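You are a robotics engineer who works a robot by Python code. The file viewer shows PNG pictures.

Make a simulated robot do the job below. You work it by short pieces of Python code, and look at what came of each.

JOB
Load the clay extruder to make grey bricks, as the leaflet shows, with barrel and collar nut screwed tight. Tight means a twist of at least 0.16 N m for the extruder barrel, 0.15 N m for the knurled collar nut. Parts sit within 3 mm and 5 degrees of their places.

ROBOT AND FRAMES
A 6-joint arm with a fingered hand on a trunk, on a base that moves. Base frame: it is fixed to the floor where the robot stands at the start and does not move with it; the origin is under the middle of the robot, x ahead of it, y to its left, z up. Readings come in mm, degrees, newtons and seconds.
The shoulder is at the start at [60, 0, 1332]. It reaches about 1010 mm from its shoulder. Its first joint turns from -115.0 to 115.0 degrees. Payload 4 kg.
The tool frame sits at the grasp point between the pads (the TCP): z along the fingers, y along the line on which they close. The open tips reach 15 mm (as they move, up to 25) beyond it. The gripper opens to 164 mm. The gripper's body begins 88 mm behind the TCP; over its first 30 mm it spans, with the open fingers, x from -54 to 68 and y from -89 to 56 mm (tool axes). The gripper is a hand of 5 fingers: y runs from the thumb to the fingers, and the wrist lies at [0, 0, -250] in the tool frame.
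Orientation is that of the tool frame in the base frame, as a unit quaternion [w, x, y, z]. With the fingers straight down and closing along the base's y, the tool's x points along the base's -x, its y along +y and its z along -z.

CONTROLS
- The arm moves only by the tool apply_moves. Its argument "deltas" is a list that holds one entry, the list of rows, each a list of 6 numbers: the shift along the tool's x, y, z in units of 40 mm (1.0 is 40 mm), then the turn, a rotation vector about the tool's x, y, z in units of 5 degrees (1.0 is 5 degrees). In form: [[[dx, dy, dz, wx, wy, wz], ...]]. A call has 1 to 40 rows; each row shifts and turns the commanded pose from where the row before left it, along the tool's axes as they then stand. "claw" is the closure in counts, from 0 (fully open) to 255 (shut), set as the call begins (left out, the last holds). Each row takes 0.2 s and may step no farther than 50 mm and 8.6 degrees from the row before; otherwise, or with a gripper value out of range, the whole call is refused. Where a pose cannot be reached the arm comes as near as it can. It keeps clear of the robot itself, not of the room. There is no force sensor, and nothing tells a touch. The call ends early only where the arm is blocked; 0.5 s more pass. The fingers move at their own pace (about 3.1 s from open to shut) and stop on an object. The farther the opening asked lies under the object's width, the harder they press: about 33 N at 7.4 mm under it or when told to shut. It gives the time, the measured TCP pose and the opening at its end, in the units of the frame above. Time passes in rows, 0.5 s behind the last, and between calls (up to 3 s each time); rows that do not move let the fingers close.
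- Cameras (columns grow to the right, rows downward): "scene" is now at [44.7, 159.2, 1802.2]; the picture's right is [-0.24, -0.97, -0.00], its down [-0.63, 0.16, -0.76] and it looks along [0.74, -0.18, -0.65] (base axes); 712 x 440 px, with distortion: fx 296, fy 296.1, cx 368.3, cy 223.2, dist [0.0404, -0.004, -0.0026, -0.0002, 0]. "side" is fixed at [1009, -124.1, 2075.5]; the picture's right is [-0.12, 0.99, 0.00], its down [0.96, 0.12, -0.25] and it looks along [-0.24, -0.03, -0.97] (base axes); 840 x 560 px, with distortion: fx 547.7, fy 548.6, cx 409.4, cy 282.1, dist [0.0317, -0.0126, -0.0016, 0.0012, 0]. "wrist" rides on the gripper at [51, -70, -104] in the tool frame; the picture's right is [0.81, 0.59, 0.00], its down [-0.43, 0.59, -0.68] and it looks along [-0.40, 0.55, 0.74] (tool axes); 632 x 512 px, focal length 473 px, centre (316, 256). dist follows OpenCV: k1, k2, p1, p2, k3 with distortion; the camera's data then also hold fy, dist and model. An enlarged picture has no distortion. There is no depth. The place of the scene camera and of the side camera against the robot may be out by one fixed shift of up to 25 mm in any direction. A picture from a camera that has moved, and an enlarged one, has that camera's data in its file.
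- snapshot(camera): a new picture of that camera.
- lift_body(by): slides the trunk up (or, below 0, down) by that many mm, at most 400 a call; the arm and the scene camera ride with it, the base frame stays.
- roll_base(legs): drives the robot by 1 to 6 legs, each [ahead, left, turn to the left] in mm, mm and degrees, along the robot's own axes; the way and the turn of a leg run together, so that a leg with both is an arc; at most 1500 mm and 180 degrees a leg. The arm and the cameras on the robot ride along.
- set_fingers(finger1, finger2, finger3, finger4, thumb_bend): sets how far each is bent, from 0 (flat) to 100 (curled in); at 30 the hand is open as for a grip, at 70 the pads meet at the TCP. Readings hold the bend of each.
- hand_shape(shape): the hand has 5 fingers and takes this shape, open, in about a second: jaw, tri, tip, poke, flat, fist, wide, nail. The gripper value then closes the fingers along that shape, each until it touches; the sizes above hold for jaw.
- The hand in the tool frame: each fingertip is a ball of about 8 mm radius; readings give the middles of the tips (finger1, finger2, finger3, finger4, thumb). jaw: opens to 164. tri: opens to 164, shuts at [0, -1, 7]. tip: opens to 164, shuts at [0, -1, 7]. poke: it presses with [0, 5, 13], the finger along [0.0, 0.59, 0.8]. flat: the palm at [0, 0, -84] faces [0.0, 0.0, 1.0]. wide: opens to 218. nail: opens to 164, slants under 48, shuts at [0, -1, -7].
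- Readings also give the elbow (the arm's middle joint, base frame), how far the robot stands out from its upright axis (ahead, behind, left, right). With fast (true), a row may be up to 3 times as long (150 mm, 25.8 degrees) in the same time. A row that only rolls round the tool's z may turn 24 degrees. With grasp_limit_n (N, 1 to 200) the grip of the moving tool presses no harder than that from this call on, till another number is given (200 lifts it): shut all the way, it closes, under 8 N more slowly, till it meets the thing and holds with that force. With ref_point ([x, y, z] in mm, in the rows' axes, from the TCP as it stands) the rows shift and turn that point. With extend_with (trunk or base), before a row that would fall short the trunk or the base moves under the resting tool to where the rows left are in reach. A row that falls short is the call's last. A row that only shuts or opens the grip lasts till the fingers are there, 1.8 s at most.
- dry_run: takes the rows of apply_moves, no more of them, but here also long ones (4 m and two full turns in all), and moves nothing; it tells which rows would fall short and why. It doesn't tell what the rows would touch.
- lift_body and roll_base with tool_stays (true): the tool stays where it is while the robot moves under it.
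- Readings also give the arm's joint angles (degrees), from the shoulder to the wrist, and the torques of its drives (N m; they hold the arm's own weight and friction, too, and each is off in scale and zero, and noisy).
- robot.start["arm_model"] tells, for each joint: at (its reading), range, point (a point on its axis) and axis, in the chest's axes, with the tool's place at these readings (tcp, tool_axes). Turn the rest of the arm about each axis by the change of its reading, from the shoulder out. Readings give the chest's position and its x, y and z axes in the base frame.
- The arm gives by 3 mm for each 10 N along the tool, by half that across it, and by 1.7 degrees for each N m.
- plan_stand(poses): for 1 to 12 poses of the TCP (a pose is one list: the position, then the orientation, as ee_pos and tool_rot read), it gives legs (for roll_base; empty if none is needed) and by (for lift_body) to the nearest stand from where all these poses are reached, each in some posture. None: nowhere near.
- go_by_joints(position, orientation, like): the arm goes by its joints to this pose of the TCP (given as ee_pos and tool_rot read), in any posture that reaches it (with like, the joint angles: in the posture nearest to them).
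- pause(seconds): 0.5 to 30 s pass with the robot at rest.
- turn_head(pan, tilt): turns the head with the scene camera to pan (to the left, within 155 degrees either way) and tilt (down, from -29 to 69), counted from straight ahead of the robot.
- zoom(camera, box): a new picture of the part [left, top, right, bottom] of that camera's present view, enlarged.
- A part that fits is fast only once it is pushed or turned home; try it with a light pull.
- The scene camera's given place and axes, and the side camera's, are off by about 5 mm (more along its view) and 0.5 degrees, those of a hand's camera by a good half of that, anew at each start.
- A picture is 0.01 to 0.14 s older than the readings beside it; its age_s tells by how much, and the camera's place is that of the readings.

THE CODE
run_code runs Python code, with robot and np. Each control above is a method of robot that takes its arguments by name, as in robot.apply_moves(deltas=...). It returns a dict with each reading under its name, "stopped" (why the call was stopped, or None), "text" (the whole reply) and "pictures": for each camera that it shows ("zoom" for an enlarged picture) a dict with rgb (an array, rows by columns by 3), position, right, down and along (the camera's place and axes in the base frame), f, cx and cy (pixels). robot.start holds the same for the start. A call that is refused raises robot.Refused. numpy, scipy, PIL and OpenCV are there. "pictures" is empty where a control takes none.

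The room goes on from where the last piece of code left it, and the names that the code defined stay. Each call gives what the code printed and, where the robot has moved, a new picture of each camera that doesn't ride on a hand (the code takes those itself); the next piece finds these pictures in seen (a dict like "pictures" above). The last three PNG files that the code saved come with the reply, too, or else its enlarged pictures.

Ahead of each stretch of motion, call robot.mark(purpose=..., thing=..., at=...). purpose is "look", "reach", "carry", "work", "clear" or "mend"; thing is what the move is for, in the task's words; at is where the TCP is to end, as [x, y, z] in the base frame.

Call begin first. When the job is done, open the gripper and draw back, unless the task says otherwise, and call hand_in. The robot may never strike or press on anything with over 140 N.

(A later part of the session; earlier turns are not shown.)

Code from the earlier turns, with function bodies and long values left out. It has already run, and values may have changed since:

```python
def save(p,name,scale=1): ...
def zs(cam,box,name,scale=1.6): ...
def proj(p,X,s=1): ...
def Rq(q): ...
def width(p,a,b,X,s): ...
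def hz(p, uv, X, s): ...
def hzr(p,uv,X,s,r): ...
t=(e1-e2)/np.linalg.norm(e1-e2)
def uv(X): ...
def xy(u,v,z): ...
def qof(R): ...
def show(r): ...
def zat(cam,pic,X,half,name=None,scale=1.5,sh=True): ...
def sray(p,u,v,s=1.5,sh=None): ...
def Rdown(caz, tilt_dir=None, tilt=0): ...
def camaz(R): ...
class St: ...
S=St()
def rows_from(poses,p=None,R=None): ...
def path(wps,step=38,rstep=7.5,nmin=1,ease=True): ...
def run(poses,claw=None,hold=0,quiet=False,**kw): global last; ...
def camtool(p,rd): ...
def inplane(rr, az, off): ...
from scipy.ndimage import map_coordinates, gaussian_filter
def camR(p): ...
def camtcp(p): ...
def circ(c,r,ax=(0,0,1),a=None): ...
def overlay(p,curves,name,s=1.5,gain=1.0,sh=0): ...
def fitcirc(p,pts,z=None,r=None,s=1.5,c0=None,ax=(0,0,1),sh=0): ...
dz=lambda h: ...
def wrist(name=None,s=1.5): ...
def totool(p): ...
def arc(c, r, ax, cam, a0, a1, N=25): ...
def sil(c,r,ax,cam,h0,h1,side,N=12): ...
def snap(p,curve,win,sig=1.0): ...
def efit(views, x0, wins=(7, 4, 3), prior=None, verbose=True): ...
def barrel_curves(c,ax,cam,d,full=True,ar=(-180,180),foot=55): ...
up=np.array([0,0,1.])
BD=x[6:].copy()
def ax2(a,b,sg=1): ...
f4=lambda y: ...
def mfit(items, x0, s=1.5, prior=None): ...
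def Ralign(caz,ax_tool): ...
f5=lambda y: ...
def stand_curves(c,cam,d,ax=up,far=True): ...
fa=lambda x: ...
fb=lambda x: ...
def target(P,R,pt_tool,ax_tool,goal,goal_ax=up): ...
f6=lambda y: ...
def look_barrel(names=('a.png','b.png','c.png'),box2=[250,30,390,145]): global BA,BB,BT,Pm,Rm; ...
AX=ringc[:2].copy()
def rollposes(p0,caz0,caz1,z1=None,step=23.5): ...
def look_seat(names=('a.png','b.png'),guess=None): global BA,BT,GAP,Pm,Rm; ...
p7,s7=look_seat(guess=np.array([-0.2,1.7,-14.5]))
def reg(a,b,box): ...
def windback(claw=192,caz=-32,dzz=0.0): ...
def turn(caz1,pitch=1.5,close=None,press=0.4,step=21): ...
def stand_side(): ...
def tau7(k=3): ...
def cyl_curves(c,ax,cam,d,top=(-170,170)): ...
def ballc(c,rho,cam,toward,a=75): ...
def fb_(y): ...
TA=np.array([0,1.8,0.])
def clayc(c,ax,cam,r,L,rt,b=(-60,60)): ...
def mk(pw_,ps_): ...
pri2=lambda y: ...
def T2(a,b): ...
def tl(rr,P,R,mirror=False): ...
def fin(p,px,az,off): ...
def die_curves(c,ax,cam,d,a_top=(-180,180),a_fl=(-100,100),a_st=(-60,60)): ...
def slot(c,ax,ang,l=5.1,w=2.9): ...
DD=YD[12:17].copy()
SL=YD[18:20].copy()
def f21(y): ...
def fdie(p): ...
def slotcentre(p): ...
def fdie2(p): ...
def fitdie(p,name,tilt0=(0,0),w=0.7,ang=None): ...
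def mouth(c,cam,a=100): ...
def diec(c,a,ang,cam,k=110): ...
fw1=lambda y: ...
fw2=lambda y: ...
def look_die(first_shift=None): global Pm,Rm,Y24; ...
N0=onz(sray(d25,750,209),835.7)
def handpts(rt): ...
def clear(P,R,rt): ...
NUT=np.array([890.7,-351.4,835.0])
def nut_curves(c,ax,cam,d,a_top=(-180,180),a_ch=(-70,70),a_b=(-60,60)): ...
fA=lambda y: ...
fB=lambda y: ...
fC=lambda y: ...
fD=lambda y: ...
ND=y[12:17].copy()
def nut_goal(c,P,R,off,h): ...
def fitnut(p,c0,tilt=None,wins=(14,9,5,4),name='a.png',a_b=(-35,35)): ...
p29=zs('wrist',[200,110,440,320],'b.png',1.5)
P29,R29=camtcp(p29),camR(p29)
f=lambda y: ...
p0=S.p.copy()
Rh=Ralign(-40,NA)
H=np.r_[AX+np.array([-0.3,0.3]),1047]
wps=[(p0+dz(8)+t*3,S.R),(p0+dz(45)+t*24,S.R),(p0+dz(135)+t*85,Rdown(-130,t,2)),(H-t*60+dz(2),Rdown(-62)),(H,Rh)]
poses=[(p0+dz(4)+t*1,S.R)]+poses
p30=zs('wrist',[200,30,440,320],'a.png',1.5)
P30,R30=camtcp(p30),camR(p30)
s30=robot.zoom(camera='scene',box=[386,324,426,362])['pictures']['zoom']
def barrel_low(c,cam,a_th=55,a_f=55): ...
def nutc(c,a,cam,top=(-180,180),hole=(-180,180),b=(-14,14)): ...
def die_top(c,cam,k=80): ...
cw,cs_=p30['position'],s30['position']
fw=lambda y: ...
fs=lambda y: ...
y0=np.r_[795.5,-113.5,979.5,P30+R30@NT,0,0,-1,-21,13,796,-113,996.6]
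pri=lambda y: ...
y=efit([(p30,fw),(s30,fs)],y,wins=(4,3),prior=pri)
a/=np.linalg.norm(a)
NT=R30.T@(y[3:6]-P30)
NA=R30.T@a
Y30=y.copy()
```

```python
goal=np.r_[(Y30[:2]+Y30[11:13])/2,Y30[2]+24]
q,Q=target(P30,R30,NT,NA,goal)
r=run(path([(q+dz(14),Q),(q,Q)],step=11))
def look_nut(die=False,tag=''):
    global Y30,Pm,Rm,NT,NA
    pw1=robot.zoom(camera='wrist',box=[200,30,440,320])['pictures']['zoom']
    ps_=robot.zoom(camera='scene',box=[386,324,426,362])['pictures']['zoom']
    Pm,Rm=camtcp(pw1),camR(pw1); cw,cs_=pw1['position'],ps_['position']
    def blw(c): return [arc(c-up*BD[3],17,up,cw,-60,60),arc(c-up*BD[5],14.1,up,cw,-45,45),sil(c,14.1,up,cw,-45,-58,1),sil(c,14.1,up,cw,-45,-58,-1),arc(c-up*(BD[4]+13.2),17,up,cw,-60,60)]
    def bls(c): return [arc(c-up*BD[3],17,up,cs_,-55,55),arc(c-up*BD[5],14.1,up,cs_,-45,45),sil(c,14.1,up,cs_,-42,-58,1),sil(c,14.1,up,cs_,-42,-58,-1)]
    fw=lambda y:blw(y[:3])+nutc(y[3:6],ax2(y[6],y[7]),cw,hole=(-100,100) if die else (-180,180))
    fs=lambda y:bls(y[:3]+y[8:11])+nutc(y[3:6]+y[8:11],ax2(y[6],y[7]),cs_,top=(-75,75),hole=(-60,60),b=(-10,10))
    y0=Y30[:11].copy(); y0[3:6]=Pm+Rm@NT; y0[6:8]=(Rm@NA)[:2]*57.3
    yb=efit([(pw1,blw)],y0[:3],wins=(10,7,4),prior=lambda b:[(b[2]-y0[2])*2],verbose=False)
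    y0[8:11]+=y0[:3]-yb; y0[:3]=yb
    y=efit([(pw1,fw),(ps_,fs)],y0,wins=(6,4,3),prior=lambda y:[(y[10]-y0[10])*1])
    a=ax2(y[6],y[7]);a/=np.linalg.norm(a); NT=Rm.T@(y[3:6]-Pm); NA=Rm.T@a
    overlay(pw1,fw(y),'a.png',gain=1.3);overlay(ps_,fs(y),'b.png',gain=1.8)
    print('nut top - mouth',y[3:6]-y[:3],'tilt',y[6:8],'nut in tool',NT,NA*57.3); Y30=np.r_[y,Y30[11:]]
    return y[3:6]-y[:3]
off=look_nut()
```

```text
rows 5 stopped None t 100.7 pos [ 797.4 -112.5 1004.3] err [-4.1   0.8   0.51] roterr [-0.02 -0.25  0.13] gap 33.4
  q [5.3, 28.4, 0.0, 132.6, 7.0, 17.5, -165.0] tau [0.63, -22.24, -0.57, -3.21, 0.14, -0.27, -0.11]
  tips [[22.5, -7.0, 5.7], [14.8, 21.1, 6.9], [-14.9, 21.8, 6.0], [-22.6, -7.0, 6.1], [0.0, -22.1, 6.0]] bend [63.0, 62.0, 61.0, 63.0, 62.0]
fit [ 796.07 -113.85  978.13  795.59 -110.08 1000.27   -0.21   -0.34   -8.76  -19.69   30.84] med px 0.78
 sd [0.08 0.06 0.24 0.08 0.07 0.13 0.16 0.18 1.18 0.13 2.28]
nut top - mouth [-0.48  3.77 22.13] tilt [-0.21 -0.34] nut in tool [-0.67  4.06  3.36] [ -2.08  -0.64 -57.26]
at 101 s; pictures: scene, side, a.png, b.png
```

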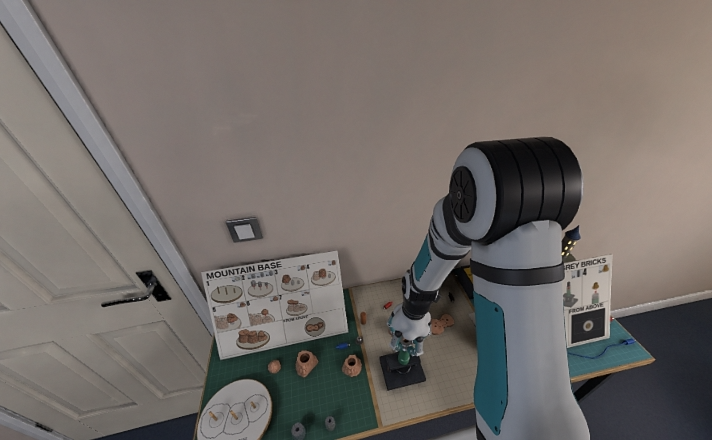

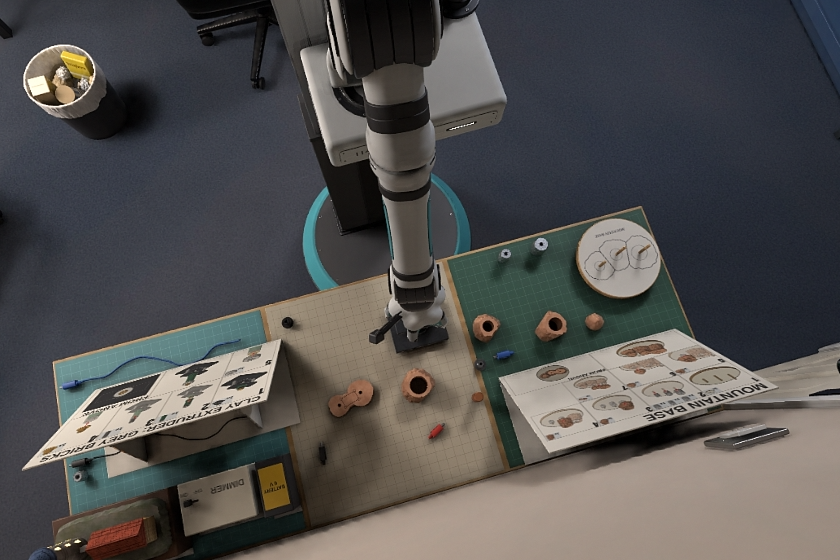

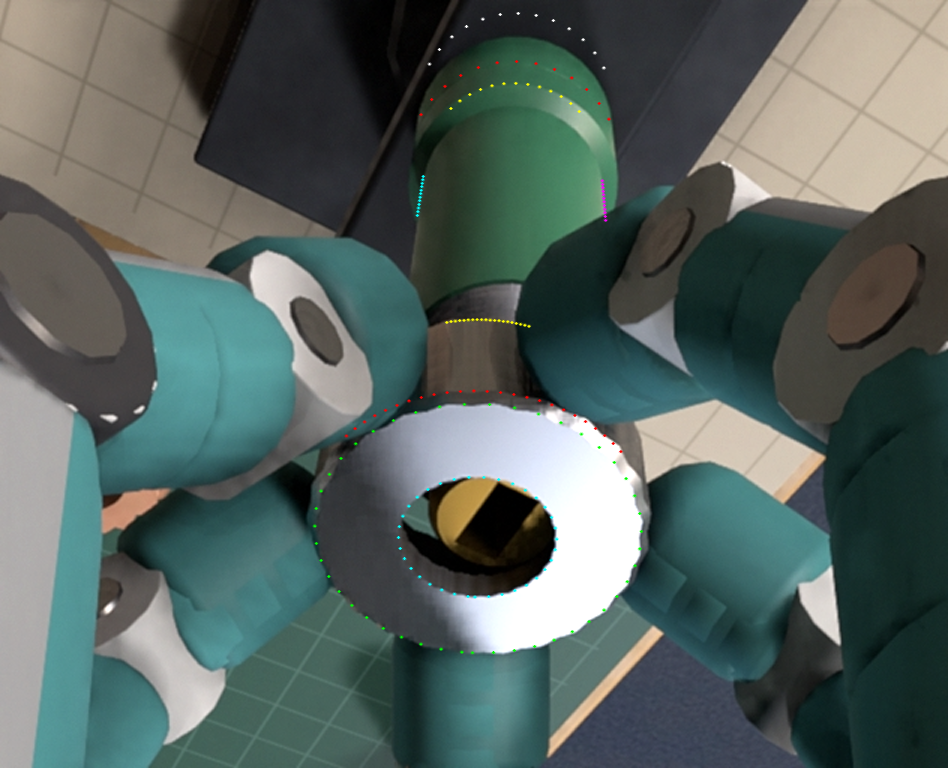

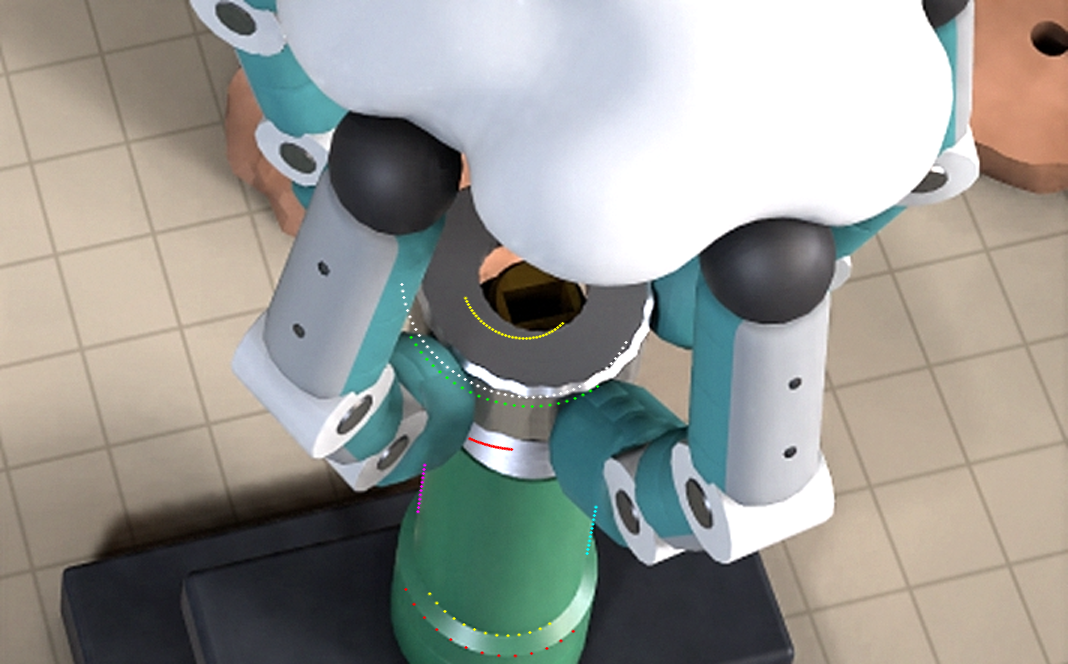

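```python
def look_nut(mw=None,ms=None,die=None,wins=(4,3),thr=True):
    global Y30,Pm,Rm,NT,NA,PW,PS
    pw1=robot.zoom(camera='wrist',box=[200,30,440,320])['pictures']['zoom']
    ps_=robot.zoom(camera='scene',box=[386,324,426,362])['pictures']['zoom']; PW,PS=pw1,ps_
    Pm,Rm=camtcp(pw1),camR(pw1); cw,cs_=pw1['position'],ps_['position']
    def blw(c): return [arc(c-up*BD[3],17,up,cw,-60,60),arc(c-up*BD[5],14.1,up,cw,-45,45),sil(c,14.1,up,cw,-45,-58,1),sil(c,14.1,up,cw,-45,-58,-1),arc(c-up*(BD[4]+12.8),17,up,cw,-60,60)]+([arc(c-up*BD[2],BD[0],up,cw,-25,10,N=15)] if thr else [])
    def bls(c): return [arc(c-up*BD[3],17,up,cs_,-55,55),arc(c-up*BD[5],14.1,up,cs_,-45,45),sil(c,14.1,up,cs_,-42,-58,1),sil(c,14.1,up,cs_,-42,-58,-1)]
    fw=lambda y:nutc(y[3:6],ax2(y[6],y[7]),cw,hole=(-100,100) if die else (-180,180))+blw(y[:3])
    fs=lambda y:nutc(y[3:6]+y[8:11],ax2(y[6],y[7]),cs_,top=(-60,75),hole=(-60,60),b=(-5,15))+bls(y[:3]+y[8:11])
    y0=Y30[:11].copy(); y0[3:6]=Pm+Rm@NT; y0[6:8]=(Rm@NA)[:2]*57.3
    y0[8:11]=[-1.25,-21.2,17]; yi=y0.copy()
    pr=lambda y:[(y[10]-17)*2]
    if mw:
        y0=mfit([(pw1,fw,mw),(ps_,fs,ms)],y0,prior=lambda y:pr(y)+list((y[3:8]-yi[3:8])*20))
    y=efit([(pw1,fw),(ps_,fs)],y0,wins=wins,prior=pr)
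    a=ax2(y[6],y[7]);a/=np.linalg.norm(a); NT=Rm.T@(y[3:6]-Pm); NA=Rm.T@a
    overlay(pw1,fw(y),'a.png',gain=1.3);overlay(ps_,fs(y),'b.png',gain=1.8)
    print('nut top - mouth',y[3:6]-y[:3],'tilt',y[6:8],'nut in tool',NT,NA*57.3); Y30=np.r_[y,Y30[11:]]
    return y[3:6]-y[:3]
NT=np.array([-0.53,3.78,3.01]); NA=np.array([-2.41,-0.63,-57.24])/57.3
MS={4:[(500,654),(440,632),(570,632)],5:[(503,634)]}
off=look_nut({4:[(515,84),(590,125)],5:[(513,105)],8:[(517,37),(450,65),(585,70)],9:[(500,283),(450,297)]},{**MS,0:[(540,387),(640,310)],2:[(525,440)],3:[(535,331),(480,285)]})
```

```text
mfit [ 793.43 -111.72  979.53  795.87 -110.22 1000.62   -0.2    -0.01   -0.08  -21.88   16.94] rms 2.54
fit [ 793.51 -111.64  978.53  795.71 -110.14 1000.44   -0.05   -0.09    0.15  -22.47   16.99] med px 0.58
 sd [0.06 0.06 0.2  0.08 0.07 0.13 0.14 0.17 0.23 0.07 0.35]
nut top - mouth [ 2.2   1.5  21.91] tilt [-0.05 -0.09] nut in tool [-0.63  3.93  3.19] [ -2.34  -0.78 -57.25]
at 101 s; pictures: a.png, b.png
```

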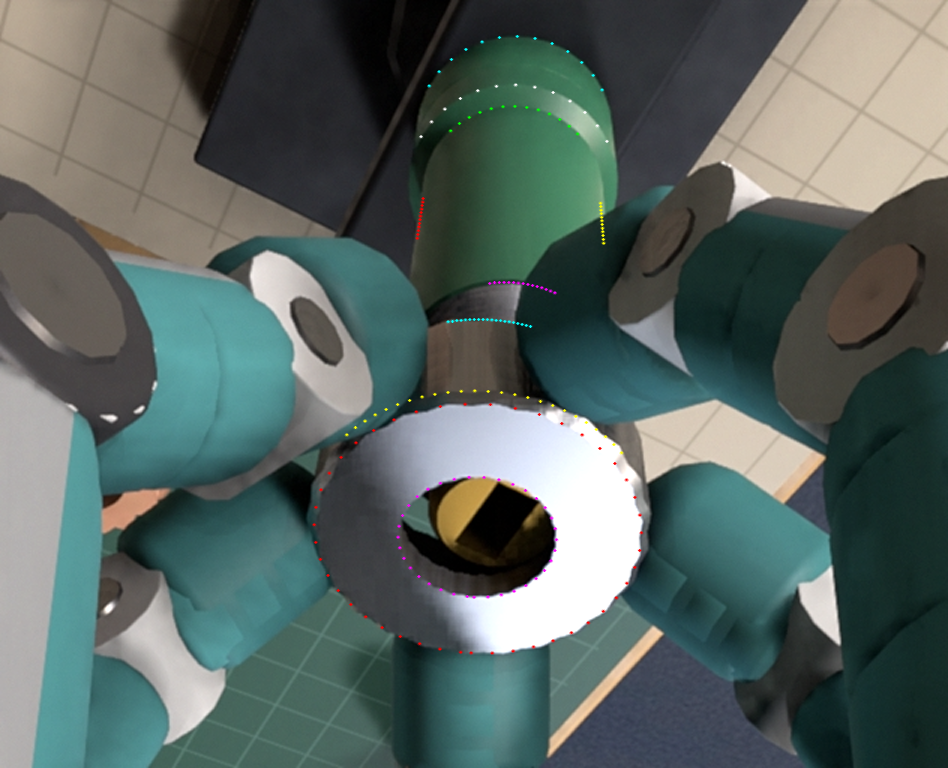

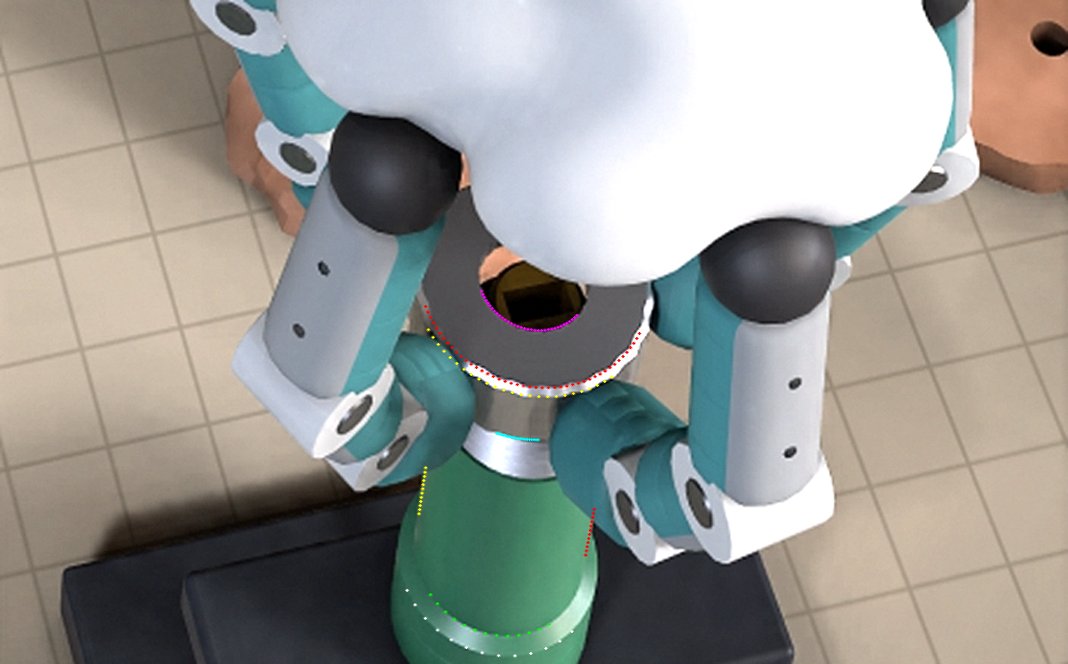

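```python
q=S.p+np.array([-2.05,-1.35,0])
r=run([(S.p+(q-S.p)*.6,S.R),(q,S.R),(q-dz(1.2),S.R),(q-dz(2.5),S.R)])
def predict(d):
    # expected barrel place in the new picture from the commanded shift
    global Y30
    p=robot.zoom(camera='wrist',box=[200,30,440,320])['pictures']['zoom']; P,R=camtcp(p),camR(p)
    Y30=Y30.copy(); Y30[:3]=P+R@NT-(off+d); return p
def look_nut2(d,**kw):
    predict(d); return look_nut(wins=(8,5,4,3),**kw)
def look_nut(mw=None,ms=None,die=None,wins=(4,3),thr=True):
    global Y30,Pm,Rm,NT,NA,PW,PS
    pw1=robot.zoom(camera='wrist',box=[200,30,440,320])['pictures']['zoom']
    ps_=robot.zoom(camera='scene',box=[386,324,426,362])['pictures']['zoom']; PW,PS=pw1,ps_
    Pm,Rm=camtcp(pw1),camR(pw1); cw,cs_=pw1['position'],ps_['position']
    def blw(c): return [arc(c-up*BD[3],17,up,cw,-60,60),arc(c-up*BD[5],14.1,up,cw,-45,45),sil(c,14.1,up,cw,-45,-58,1),sil(c,14.1,up,cw,-45,-58,-1),arc(c-up*(BD[4]+12.8),17,up,cw,-60,60)]+([arc(c-up*BD[2],BD[0],up,cw,-18,18,N=15)] if thr else [])
    def bls(c): return [arc(c-up*BD[3],17,up,cs_,-55,55),arc(c-up*BD[5],14.1,up,cs_,-45,45),sil(c,14.1,up,cs_,-42,-58,1),sil(c,14.1,up,cs_,-42,-58,-1)]
    fw=lambda y:nutc(y[3:6],ax2(y[6],y[7]),cw,hole=(-80,80) if die else (-180,180))+blw(y[:3])
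    fs=lambda y:nutc(y[3:6]+y[8:11],ax2(y[6],y[7]),cs_,top=(-60,75),hole=(-60,60),b=(-5,15))+bls(y[:3]+y[8:11])
    y0=Y30[:11].copy(); y0[3:6]=Pm+Rm@NT; y0[6:8]=(Rm@NA)[:2]*57.3
    y0[8:11]=SB-y0[:3]; yi=y0.copy()
    pr=lambda y:[(y[10]-yi[10])*2]
    if mw:
        y0=mfit([(pw1,fw,mw),(ps_,fs,ms)],y0,prior=lambda y:pr(y)+list((y[3:8]-yi[3:8])*20))
    y=efit([(pw1,fw),(ps_,fs)],y0,wins=wins,prior=pr)
    a=ax2(y[6],y[7]);a/=np.linalg.norm(a); NT=Rm.T@(y[3:6]-Pm); NA=Rm.T@a
    overlay(pw1,fw(y),'a.png',gain=1.3);overlay(ps_,fs(y),'b.png',gain=1.8)
    print('nut top - mouth',y[3:6]-y[:3],'tilt',y[6:8],'nut in tool',NT,NA*57.3); Y30=np.r_[y,Y30[11:]]
    return y[3:6]-y[:3]
SB=Y30[:3]+Y30[8:11]
off=look_nut2(np.array([-2.05,-1.35,-2.5]),die=True)
```

```text
rows 4 stopped None t 101.7 pos [ 797.  -115.  1001.3] err [-2.45 -0.35  0.01] roterr [-0.02 -0.25  0.13] gap 33.4
  q [5.4, 28.6, 0.0, 133.0, 7.3, 16.9, -165.4] tau [0.8, -22.68, -0.51, -3.44, 0.06, -0.1, -0.05]
  tips [[22.5, -7.0, 5.7], [14.8, 21.1, 6.9], [-14.9, 21.8, 6.0], [-22.6, -7.0, 6.1], [0.0, -22.1, 6.0]] bend [63.0, 62.0, 61.0, 63.0, 62.0]
fit [ 794.45 -112.57  978.91  793.81 -112.91  998.18   -0.3    -0.3    -0.78  -21.5    16.64] med px 0.53
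 sd [0.05 0.06 0.17 0.07 0.06 0.11 0.13 0.16 0.39 0.07 0.74]
nut top - mouth [-0.64 -0.34 19.27] tilt [-0.3 -0.3] nut in tool [-0.53  3.88  2.95] [ -2.09  -0.45 -57.26]
at 102 s; pictures: scene, side, a.png, b.png
```

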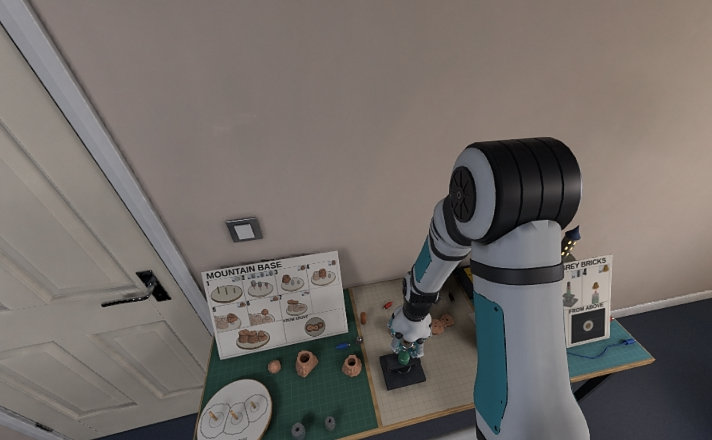

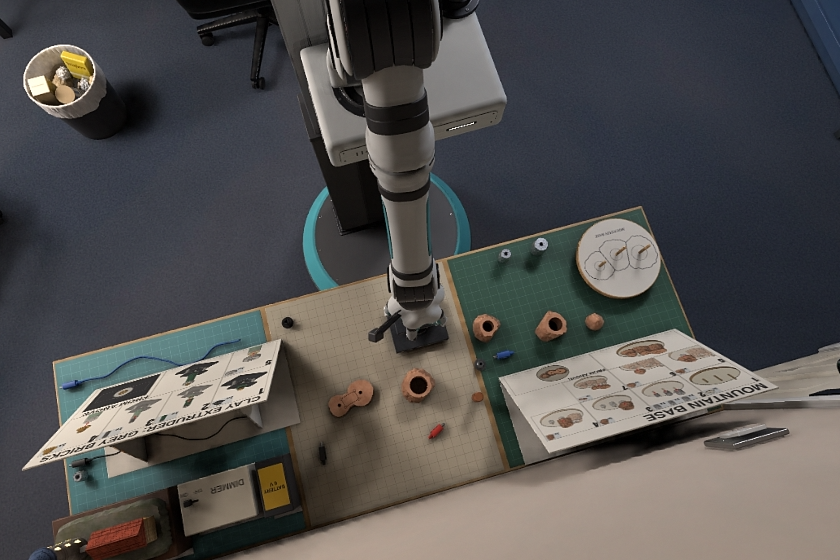

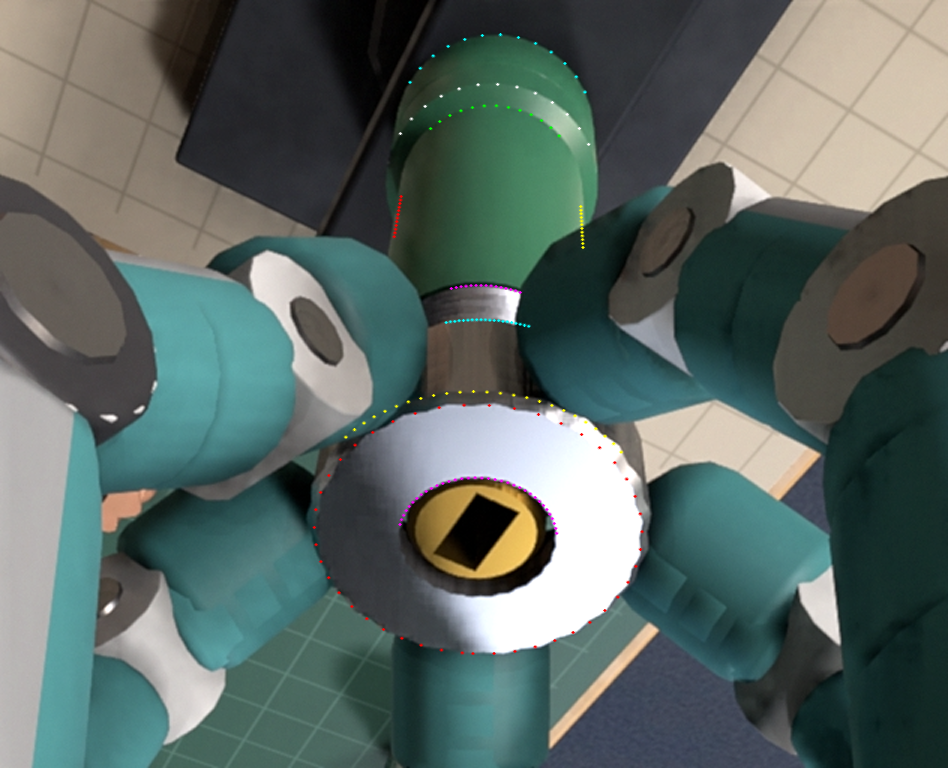

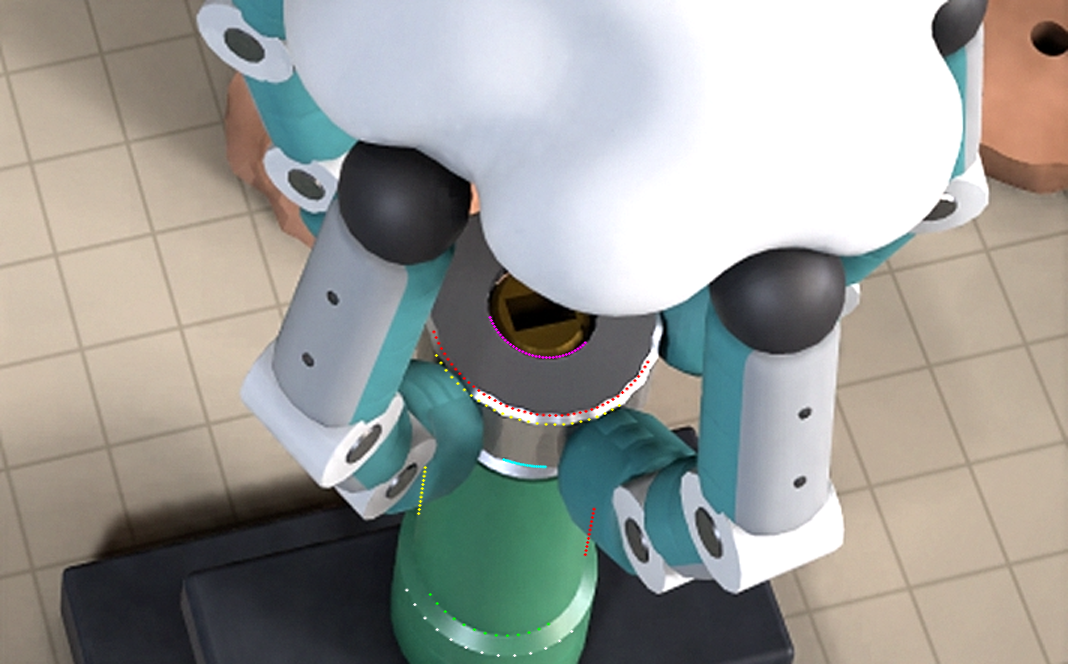

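```python
q=S.p+np.array([0.5,0.3,0])
r=run([(q-dz(h),S.R) for h in (1,3,5,7,8.5)])
off=look_nut2(np.array([0.5,0.3,-8.5]),die=True,thr=False)
```

```text
rows 5 stopped None t 103.1 pos [ 796.7 -115.5  993.4] err [-3.25 -1.15  0.61] roterr [-0.02 -0.25  0.13] gap 33.4
  q [5.6, 30.1, 0.0, 132.7, 7.9, 15.7, -166.2] tau [1.6, -21.67, -0.5, -2.53, -0.07, 0.03, 0.0]
  tips [[22.5, -7.0, 5.7], [14.9, 20.6, 5.0], [-14.9, 21.8, 6.0], [-22.1, -6.9, 7.4], [0.0, -22.1, 6.0]] bend [63.0, 62.0, 61.0, 63.0, 62.0]
fit [ 794.78 -111.27  977.04  794.79 -111.46  988.36   -0.09    0.45    1.26  -22.96   13.26] med px 0.46
 sd [0.07 0.06 0.21 0.07 0.06 0.12 0.13 0.16 1.07 0.13 2.07]
nut top - mouth [ 0.01 -0.19 11.32] tilt [-0.09  0.45] nut in tool [-1.07  4.18  3.35] [ -2.81  -0.69 -57.22]
at 103 s; pictures: scene, side, a.png, b.png
```

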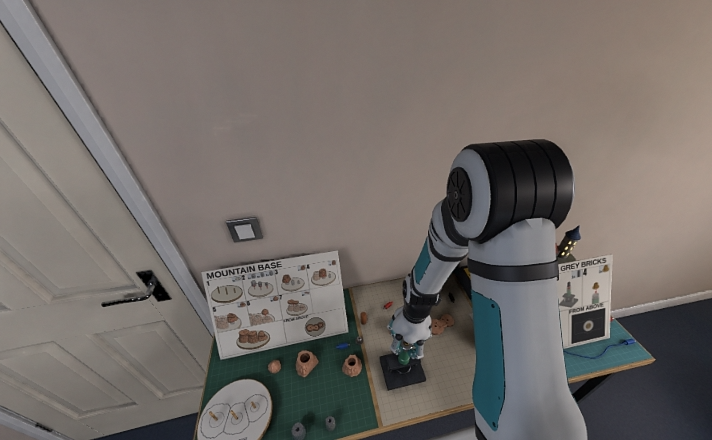

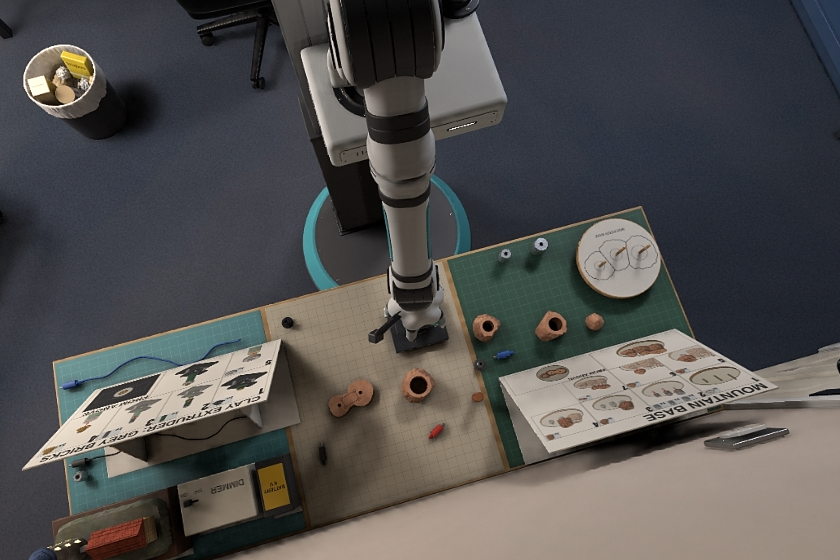

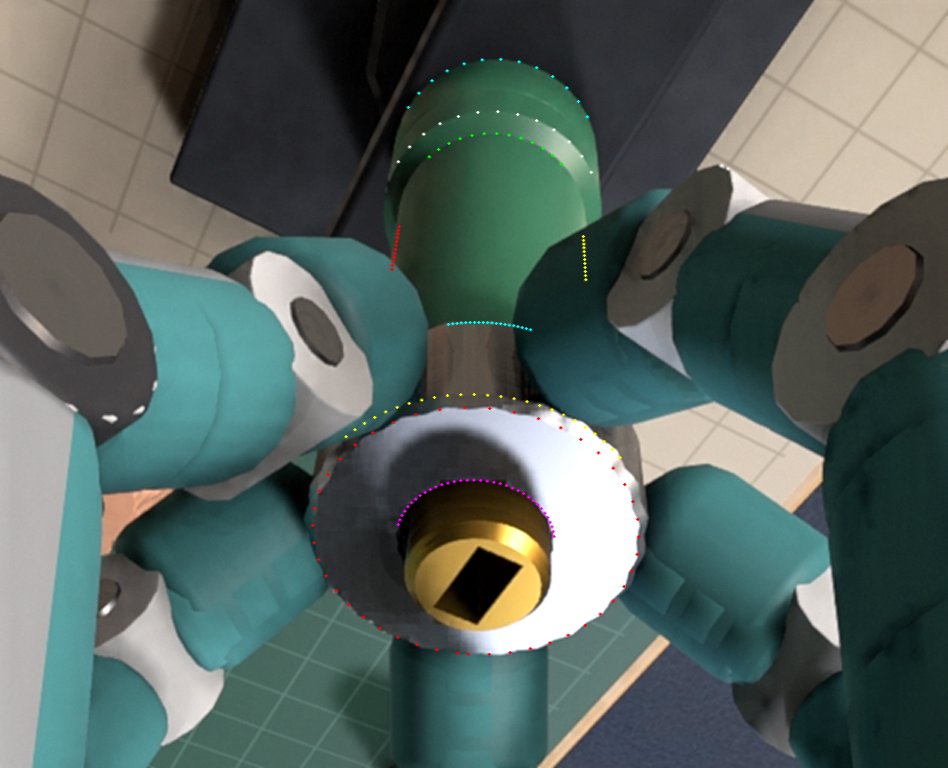

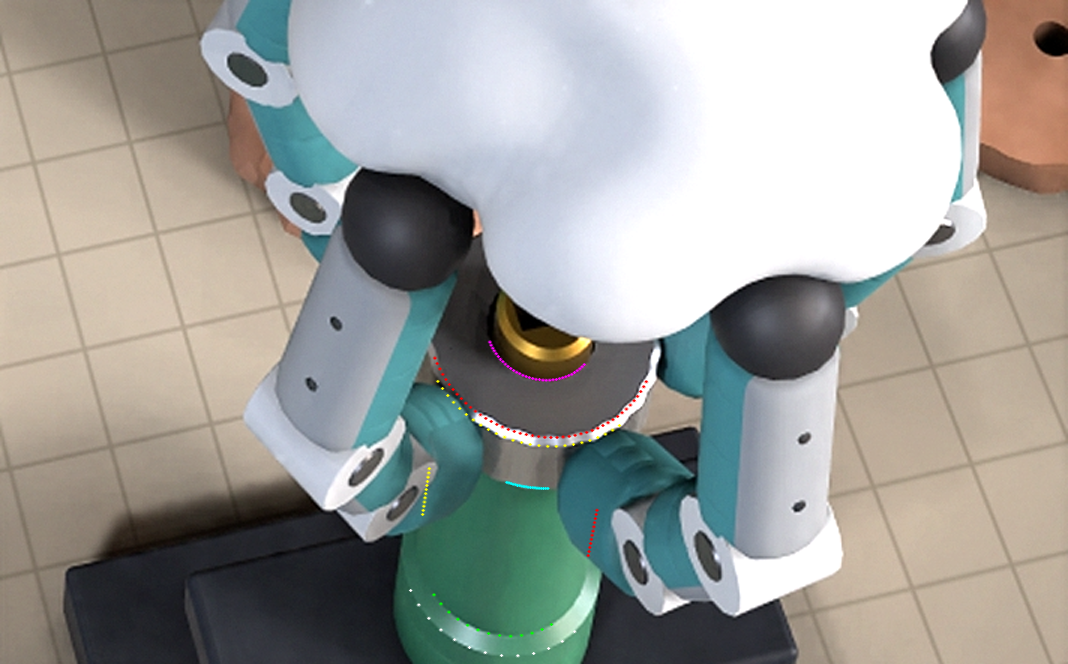

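```python
q=S.p+t*0.5
r=run([(q-dz(h),S.R) for h in (1.3,2.6)])
off=look_nut2(np.array([0,0,-1.8]),die=True,thr=False)
```

```text
rows 2 stopped None t 103.8 pos [ 796.8 -114.4  992.1] err [-2.96 -0.51  1.91] roterr [-0.02 -0.25  0.13] gap 33.2
  q [5.6, 30.3, 0.0, 132.5, 8.0, 15.7, -166.3] tau [1.71, -18.85, -0.25, -1.58, -0.16, -0.1, 0.0]
  tips [[22.5, -7.0, 5.7], [14.2, 20.1, 5.2], [-14.9, 21.8, 6.0], [-22.2, -6.2, 6.2], [0.0, -22.1, 6.0]] bend [63.0, 62.0, 61.0, 63.0, 62.0]
fit [ 794.98 -112.19  977.26  795.   -112.38  988.61   -0.25    0.24    0.95  -22.04   13.26] med px 0.46
 sd [0.07 0.07 0.23 0.08 0.07 0.13 0.14 0.16 1.1  0.14 2.12]
nut top - mouth [ 0.02 -0.19 11.35] tilt [-0.25  0.24] nut in tool [-1.16  4.19  2.67] [ -2.62  -0.59 -57.24]
at 104 s; pictures: scene, side, a.png, b.png
```

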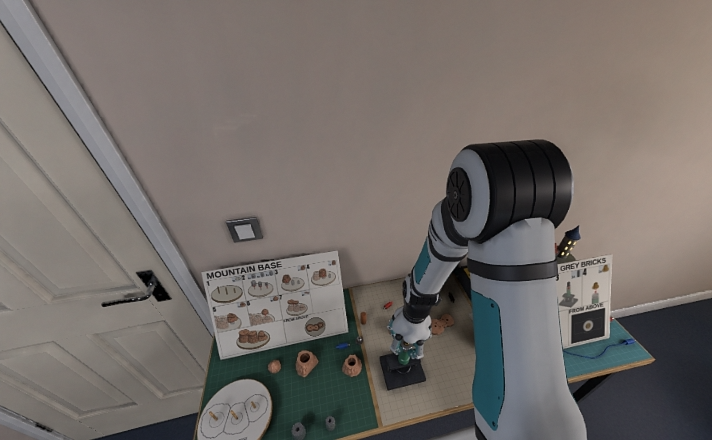

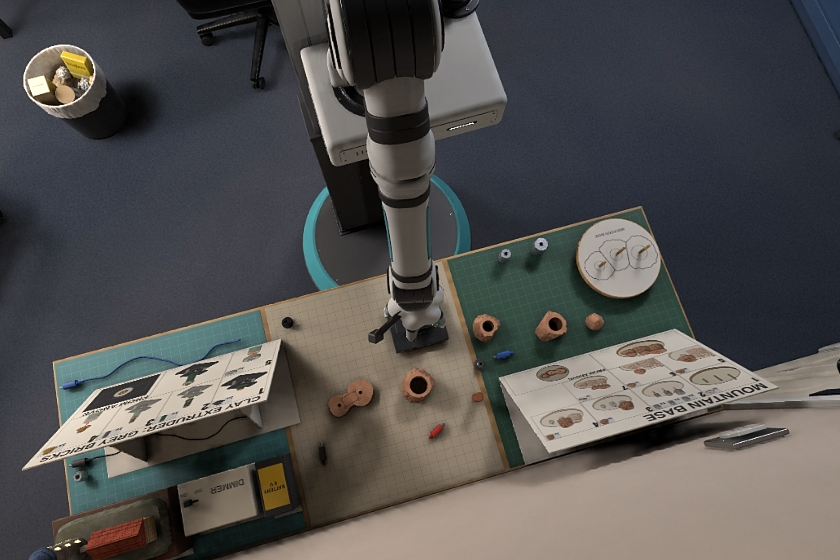

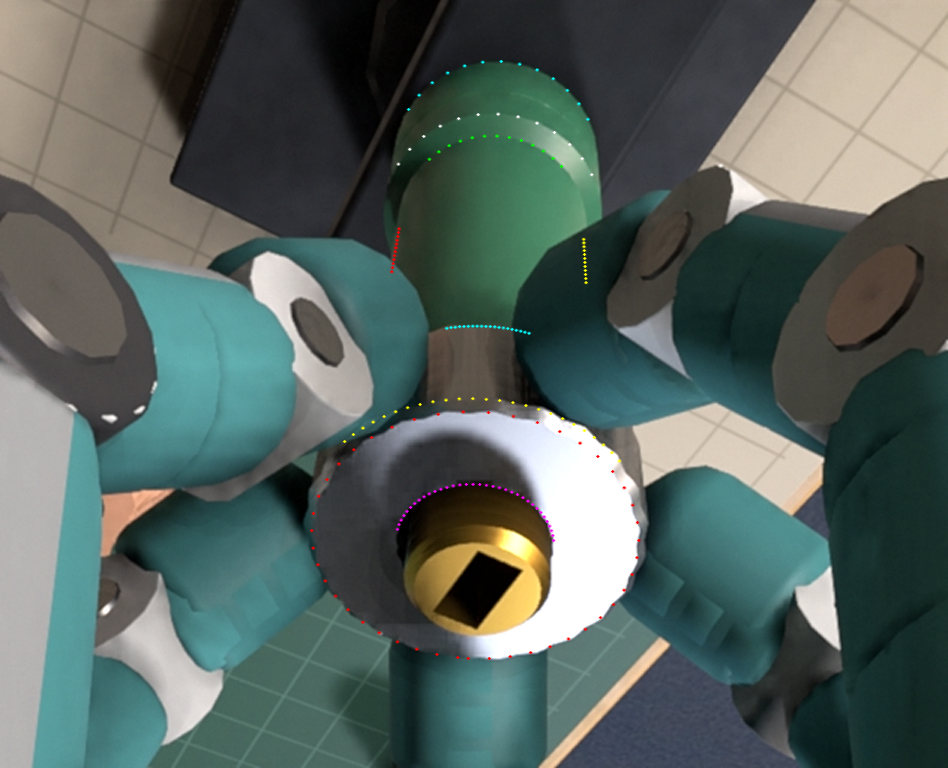

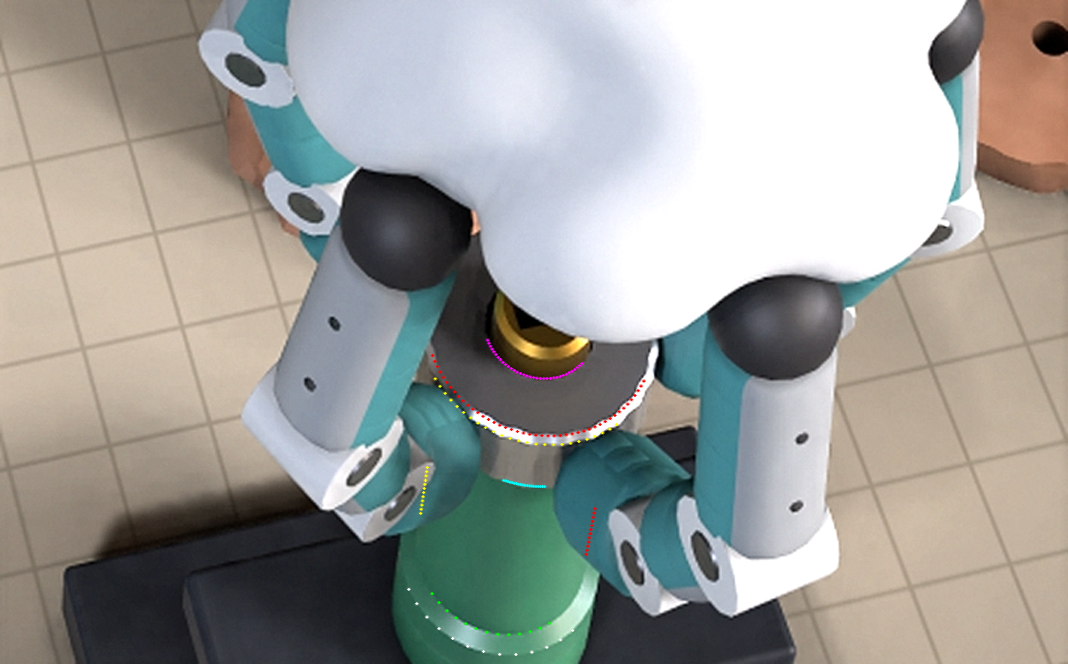

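```python
c=S.p+S.R@(NT-TA); print(c,AX)
p0=np.r_[c[:2]+0.4*t[:2],S.p[2]+2.0]
robot.mark(purpose='work',thing='knurled collar nut',at=[795.5,-113.5,987])
r=run([(S.p+dz(1.8),S.R),(S.p+dz(2.0),S.R),(p0,Rdown(-32))],claw=176); S.caz=-32
def look_screw(names=('a.png','b.png'),guess=None):
    # nut and die in the wrist picture: how far the die's stem stands out tells the nut's height
    global Pm,Rm,NT,OUT,ANG,PW
    p=robot.zoom(camera='wrist',box=[230,140,410,310])['pictures']['zoom']; PW=p; Pm,Rm=camtcp(p),camR(p); cam=p['position']
    def f(y):
        a=ax2(y[3],y[4]); a/=np.linalg.norm(a); c=y[:3]; d=np.r_[c[:2]+y[6:8],c[2]+y[5]]
        return [arc(c,ND[0],a,cam,-115,115,N=90),arc(c-a*ND[2],ND[1],a,cam,-50,50,N=50),arc(c-a*ND[3],ND[1],a,cam,-14,14),arc(c,ND[4],a,cam,-60,60,N=40),arc(d,DD[0],up,cam,-180,180,N=60),arc(d-up*DD[2],DD[1],up,cam,-70,70)]+slot(d,up,y[8],*SL)
    y0=np.r_[Pm+Rm@(NT if guess is None else guess),0,0,OUT,0.2,0.2,ANG]
    yn=efit([(p,lambda z:f(np.r_[z,y0[3:]])[:4])],y0[:3],wins=(14,9,5,4),verbose=False); y0[:3]=yn
    yd=efit([(p,lambda z:f(np.r_[y0[:5],z])[4:])],y0[5:],wins=(9,6,4),verbose=False,prior=lambda z:[(z[0]-OUT)*2]); y0[5:]=yd
    y=efit([(p,f)],y0,wins=(4,3),prior=lambda y:[y[3]*3,y[4]*3]); overlay(p,f(y),names[0],gain=1.3)
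    NT=Rm.T@(y[:3]-Pm); OUT=y[5]; ANG=y[8]; print('nut in tool',NT,'stem out',round(OUT,2),'die offset',y[6:8],'slot',round(ANG,1))
    s=robot.zoom(camera='scene',box=[379,335,429,366])['pictures']['zoom']; save(s,names[1],1.5)
    print('   mat',reg(s7,s,(0,250,120,380)),'stand',reg(s7,s,(0,430,210,660)))
OUT=5.9; ANG=111.6
look_screw(guess=np.array([0,1.8,3.0]))
```

```text
[ 797.48 -112.46  987.55] [ 797.94 -114.28]
rows 3 stopped None t 104.8 pos [ 793.9 -114.5  991.9] err [-3.43 -2.41 -0.29] roterr [ 0.08 -0.08  0.06] gap 45.0
  q [3.7, 30.5, 0.0, 132.0, 0.4, 17.3, -165.2] tau [-0.32, -23.76, -0.37, -3.02, 0.18, -0.22, -0.03]
  tips [[27.4, -9.2, 6.3], [18.8, 26.3, 5.7], [-17.6, 25.3, 7.4], [-27.7, -10.8, 6.5], [-0.3, -30.0, 6.1]] bend [60.0, 59.0, 59.0, 59.0, 59.0]
fit [ 794.19 -113.    988.53   -0.7     0.11    7.69    1.37    0.06  110.28] med px 0.9
 sd [0.06 0.04 0.11 0.15 0.15 0.3  0.2  0.13 0.73]
nut in tool [0.4  1.5  2.46] stem out 7.69 die offset [1.37 0.06] slot 110.3
   mat (array([0.15, 0.  ], dtype=float32), 0.989) stand (array([ 0.13, -0.12], dtype=float32), 0.998)
at 105 s; pictures: scene, side, a.png, b.png
```

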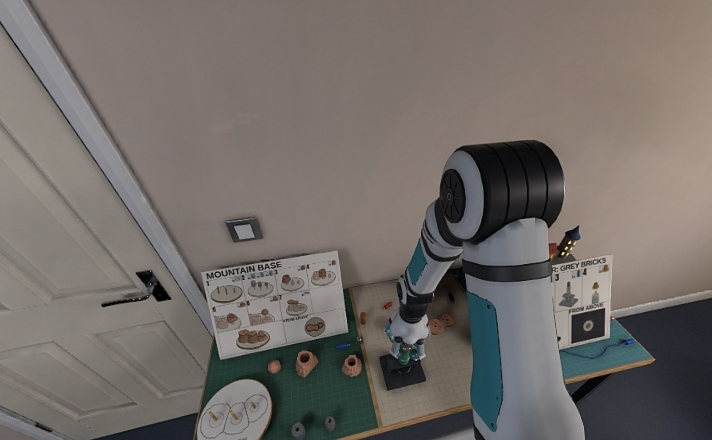

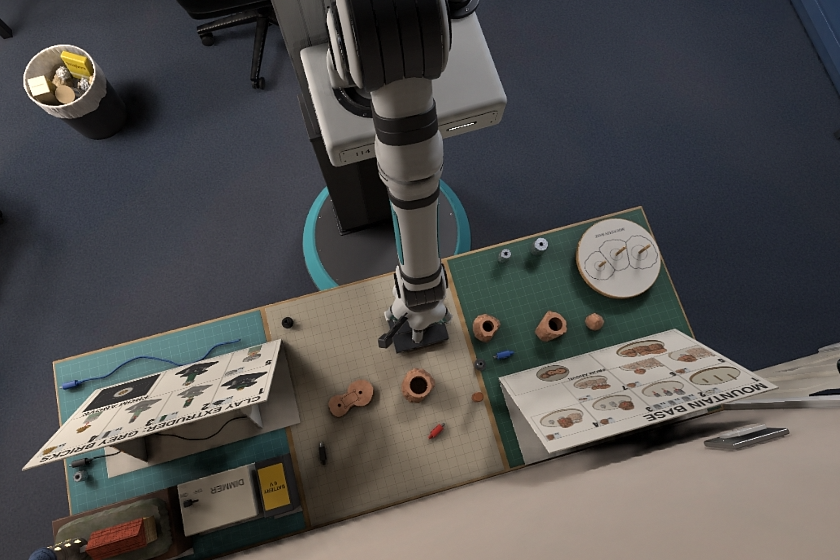

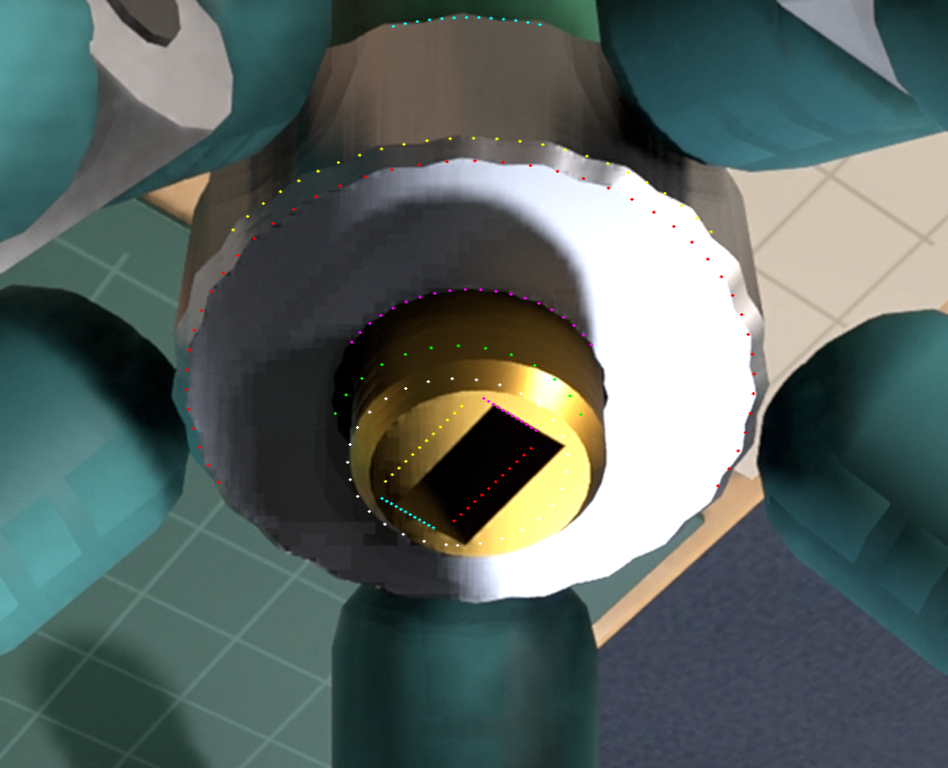

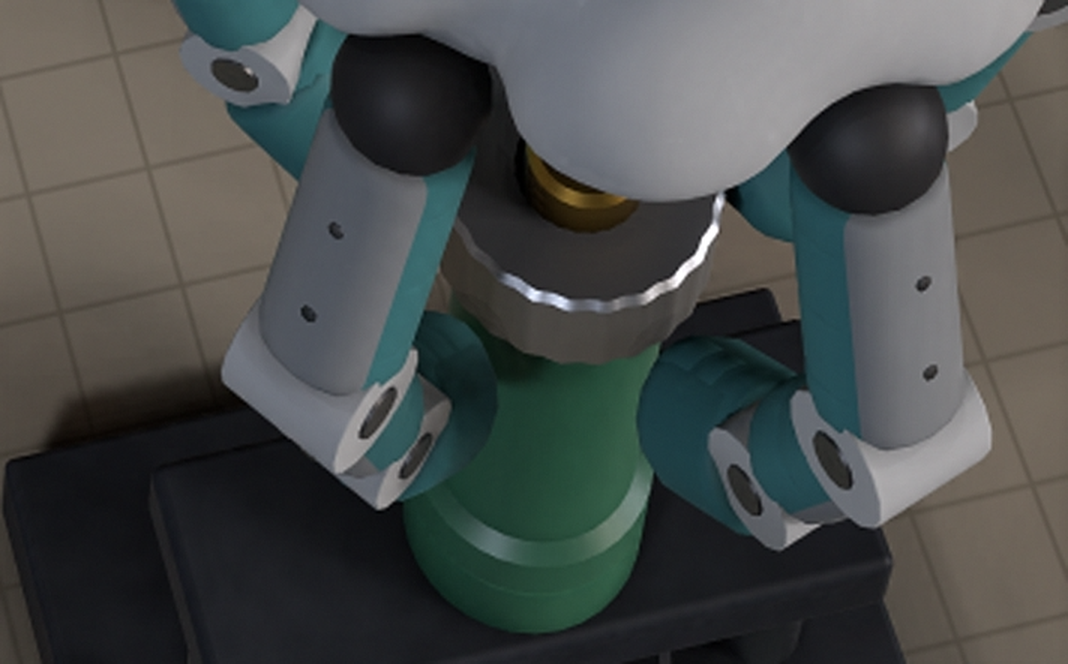

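```python
def look_screw(names=('a.png','b.png'),guess=None,newpic=True):
    global Pm,Rm,NT,OUT,ANG,PW
    p=robot.zoom(camera='wrist',box=[230,140,410,310])['pictures']['zoom'] if newpic else PW; PW=p; Pm,Rm=camtcp(p),camR(p); cam=p['position']
    def f(y):
        a=ax2(y[3],y[4]); a/=np.linalg.norm(a); c=y[:3]; d=np.r_[c[:2]+y[6:8],c[2]+y[5]]
        return [arc(c,ND[0],a,cam,-115,115,N=90),arc(c-a*ND[2],ND[1],a,cam,-50,50,N=50),arc(c-a*ND[3],ND[1],a,cam,-14,14),arc(c,ND[4],a,cam,-60,60,N=40),arc(d,DD[0],up,cam,-180,180,N=60),arc(d-up*DD[2],DD[1],up,cam,-70,70)]+slot(d,up,y[8],*SL)
    y0=np.r_[Pm+Rm@(NT if guess is None else guess),0,0,OUT,0.,0.,ANG]
    yn=efit([(p,lambda z:f(np.r_[z,y0[3:]])[:4])],y0[:3],wins=(14,9,5,4),verbose=False); y0[:3]=yn
    # coarse search of the die: edge strength along its top and slot
    g=gaussian_filter(np.sqrt(np.asarray(p['rgb']).astype(float)+4),(1.5,1.5,0)); G=np.sqrt(sum(np.gradient(g[...,k],axis=a_)**2 for k in range(3) for a_ in(0,1)))
    def score(z):
        cs=f(np.r_[y0[:5],z]); q=proj(p,np.vstack([cs[4][::2]]+cs[6:])); return np.sqrt(map_coordinates(G,[q[:,1],q[:,0]],order=1)).mean()
    best=max(((score([OUT,dx,dy,ANG]),dx,dy) for dx in np.arange(-1.8,1.81,.2) for dy in np.arange(-1.8,1.81,.2)))
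    ba=max((score([OUT,best[1],best[2],a_]),a_) for a_ in ANG+np.arange(-90,90,3))
    y0[6:9]=best[1],best[2],ba[1]
    y=efit([(p,f)],y0,wins=(5,4,3),prior=lambda y:[y[3]*5,y[4]*5]); overlay(p,f(y),names[0],gain=1.3)
    NT=Rm.T@(y[:3]-Pm); OUT=y[5]; ANG=y[8]; print('nut in tool',NT,'stem out',round(OUT,2),'die offset',y[6:8],'slot',round(ANG,1))
    s=robot.zoom(camera='scene',box=[379,335,429,366])['pictures']['zoom']; save(s,names[1],1.5)
    print('   mat',reg(s7,s,(0,250,120,380)),'stand',reg(s7,s,(0,430,210,660)))
OUT=5.9; ANG=111.6
look_screw(names=('c.png','b.png'),newpic=False)
turn(-176,close=12,press=0.5)
look_screw()
```

```text
fit [ 794.21 -113.01  988.57   -0.69    0.06    8.      0.08   -0.68  111.91] med px 0.51
 sd [0.06 0.04 0.11 0.15 0.12 0.18 0.12 0.07 0.37]
nut in tool [0.42 1.48 2.43] stem out 8.0 die offset [ 0.08 -0.68] slot 111.9
   mat (array([ 0.13, -0.01], dtype=float32), 0.989) stand (array([ 0.12, -0.12], dtype=float32), 0.998)
rows 10 stopped None t 108.0 pos [ 795.6 -114.3  990.3] err [-1.73 -2.21 -0.79] roterr [-0.4  -0.32  0.02] gap 33.7
  q [3.5, 30.8, 0.0, 131.7, -1.3, 17.1, -19.1] tau [-1.72, -20.8, -0.53, -1.9, 0.64, 0.55, 0.0]
  tips [[24.2, -7.5, 5.9], [14.6, 20.4, 6.0], [-15.1, 18.0, 5.6], [-21.3, -8.0, 8.1], [0.2, -25.5, 6.1]] bend [62.0, 63.0, 63.0, 62.0, 61.0]
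fit [ 796.91 -113.44  987.94    0.73    0.01    8.69   -1.02   -0.42  112.14] med px 0.54
 sd [0.08 0.02 0.13 0.14 0.12 0.2  0.15 0.02 0.61]
nut in tool [-0.13  1.48  2.13] stem out 8.69 die offset [-1.02 -0.42] slot 112.1
   mat (array([-2.84,  1.  ], dtype=float32), 0.998) stand (array([-3.13,  1.15], dtype=float32), 0.992)
at 108 s; pictures: scene, side, c.png, a.png, b.png
```

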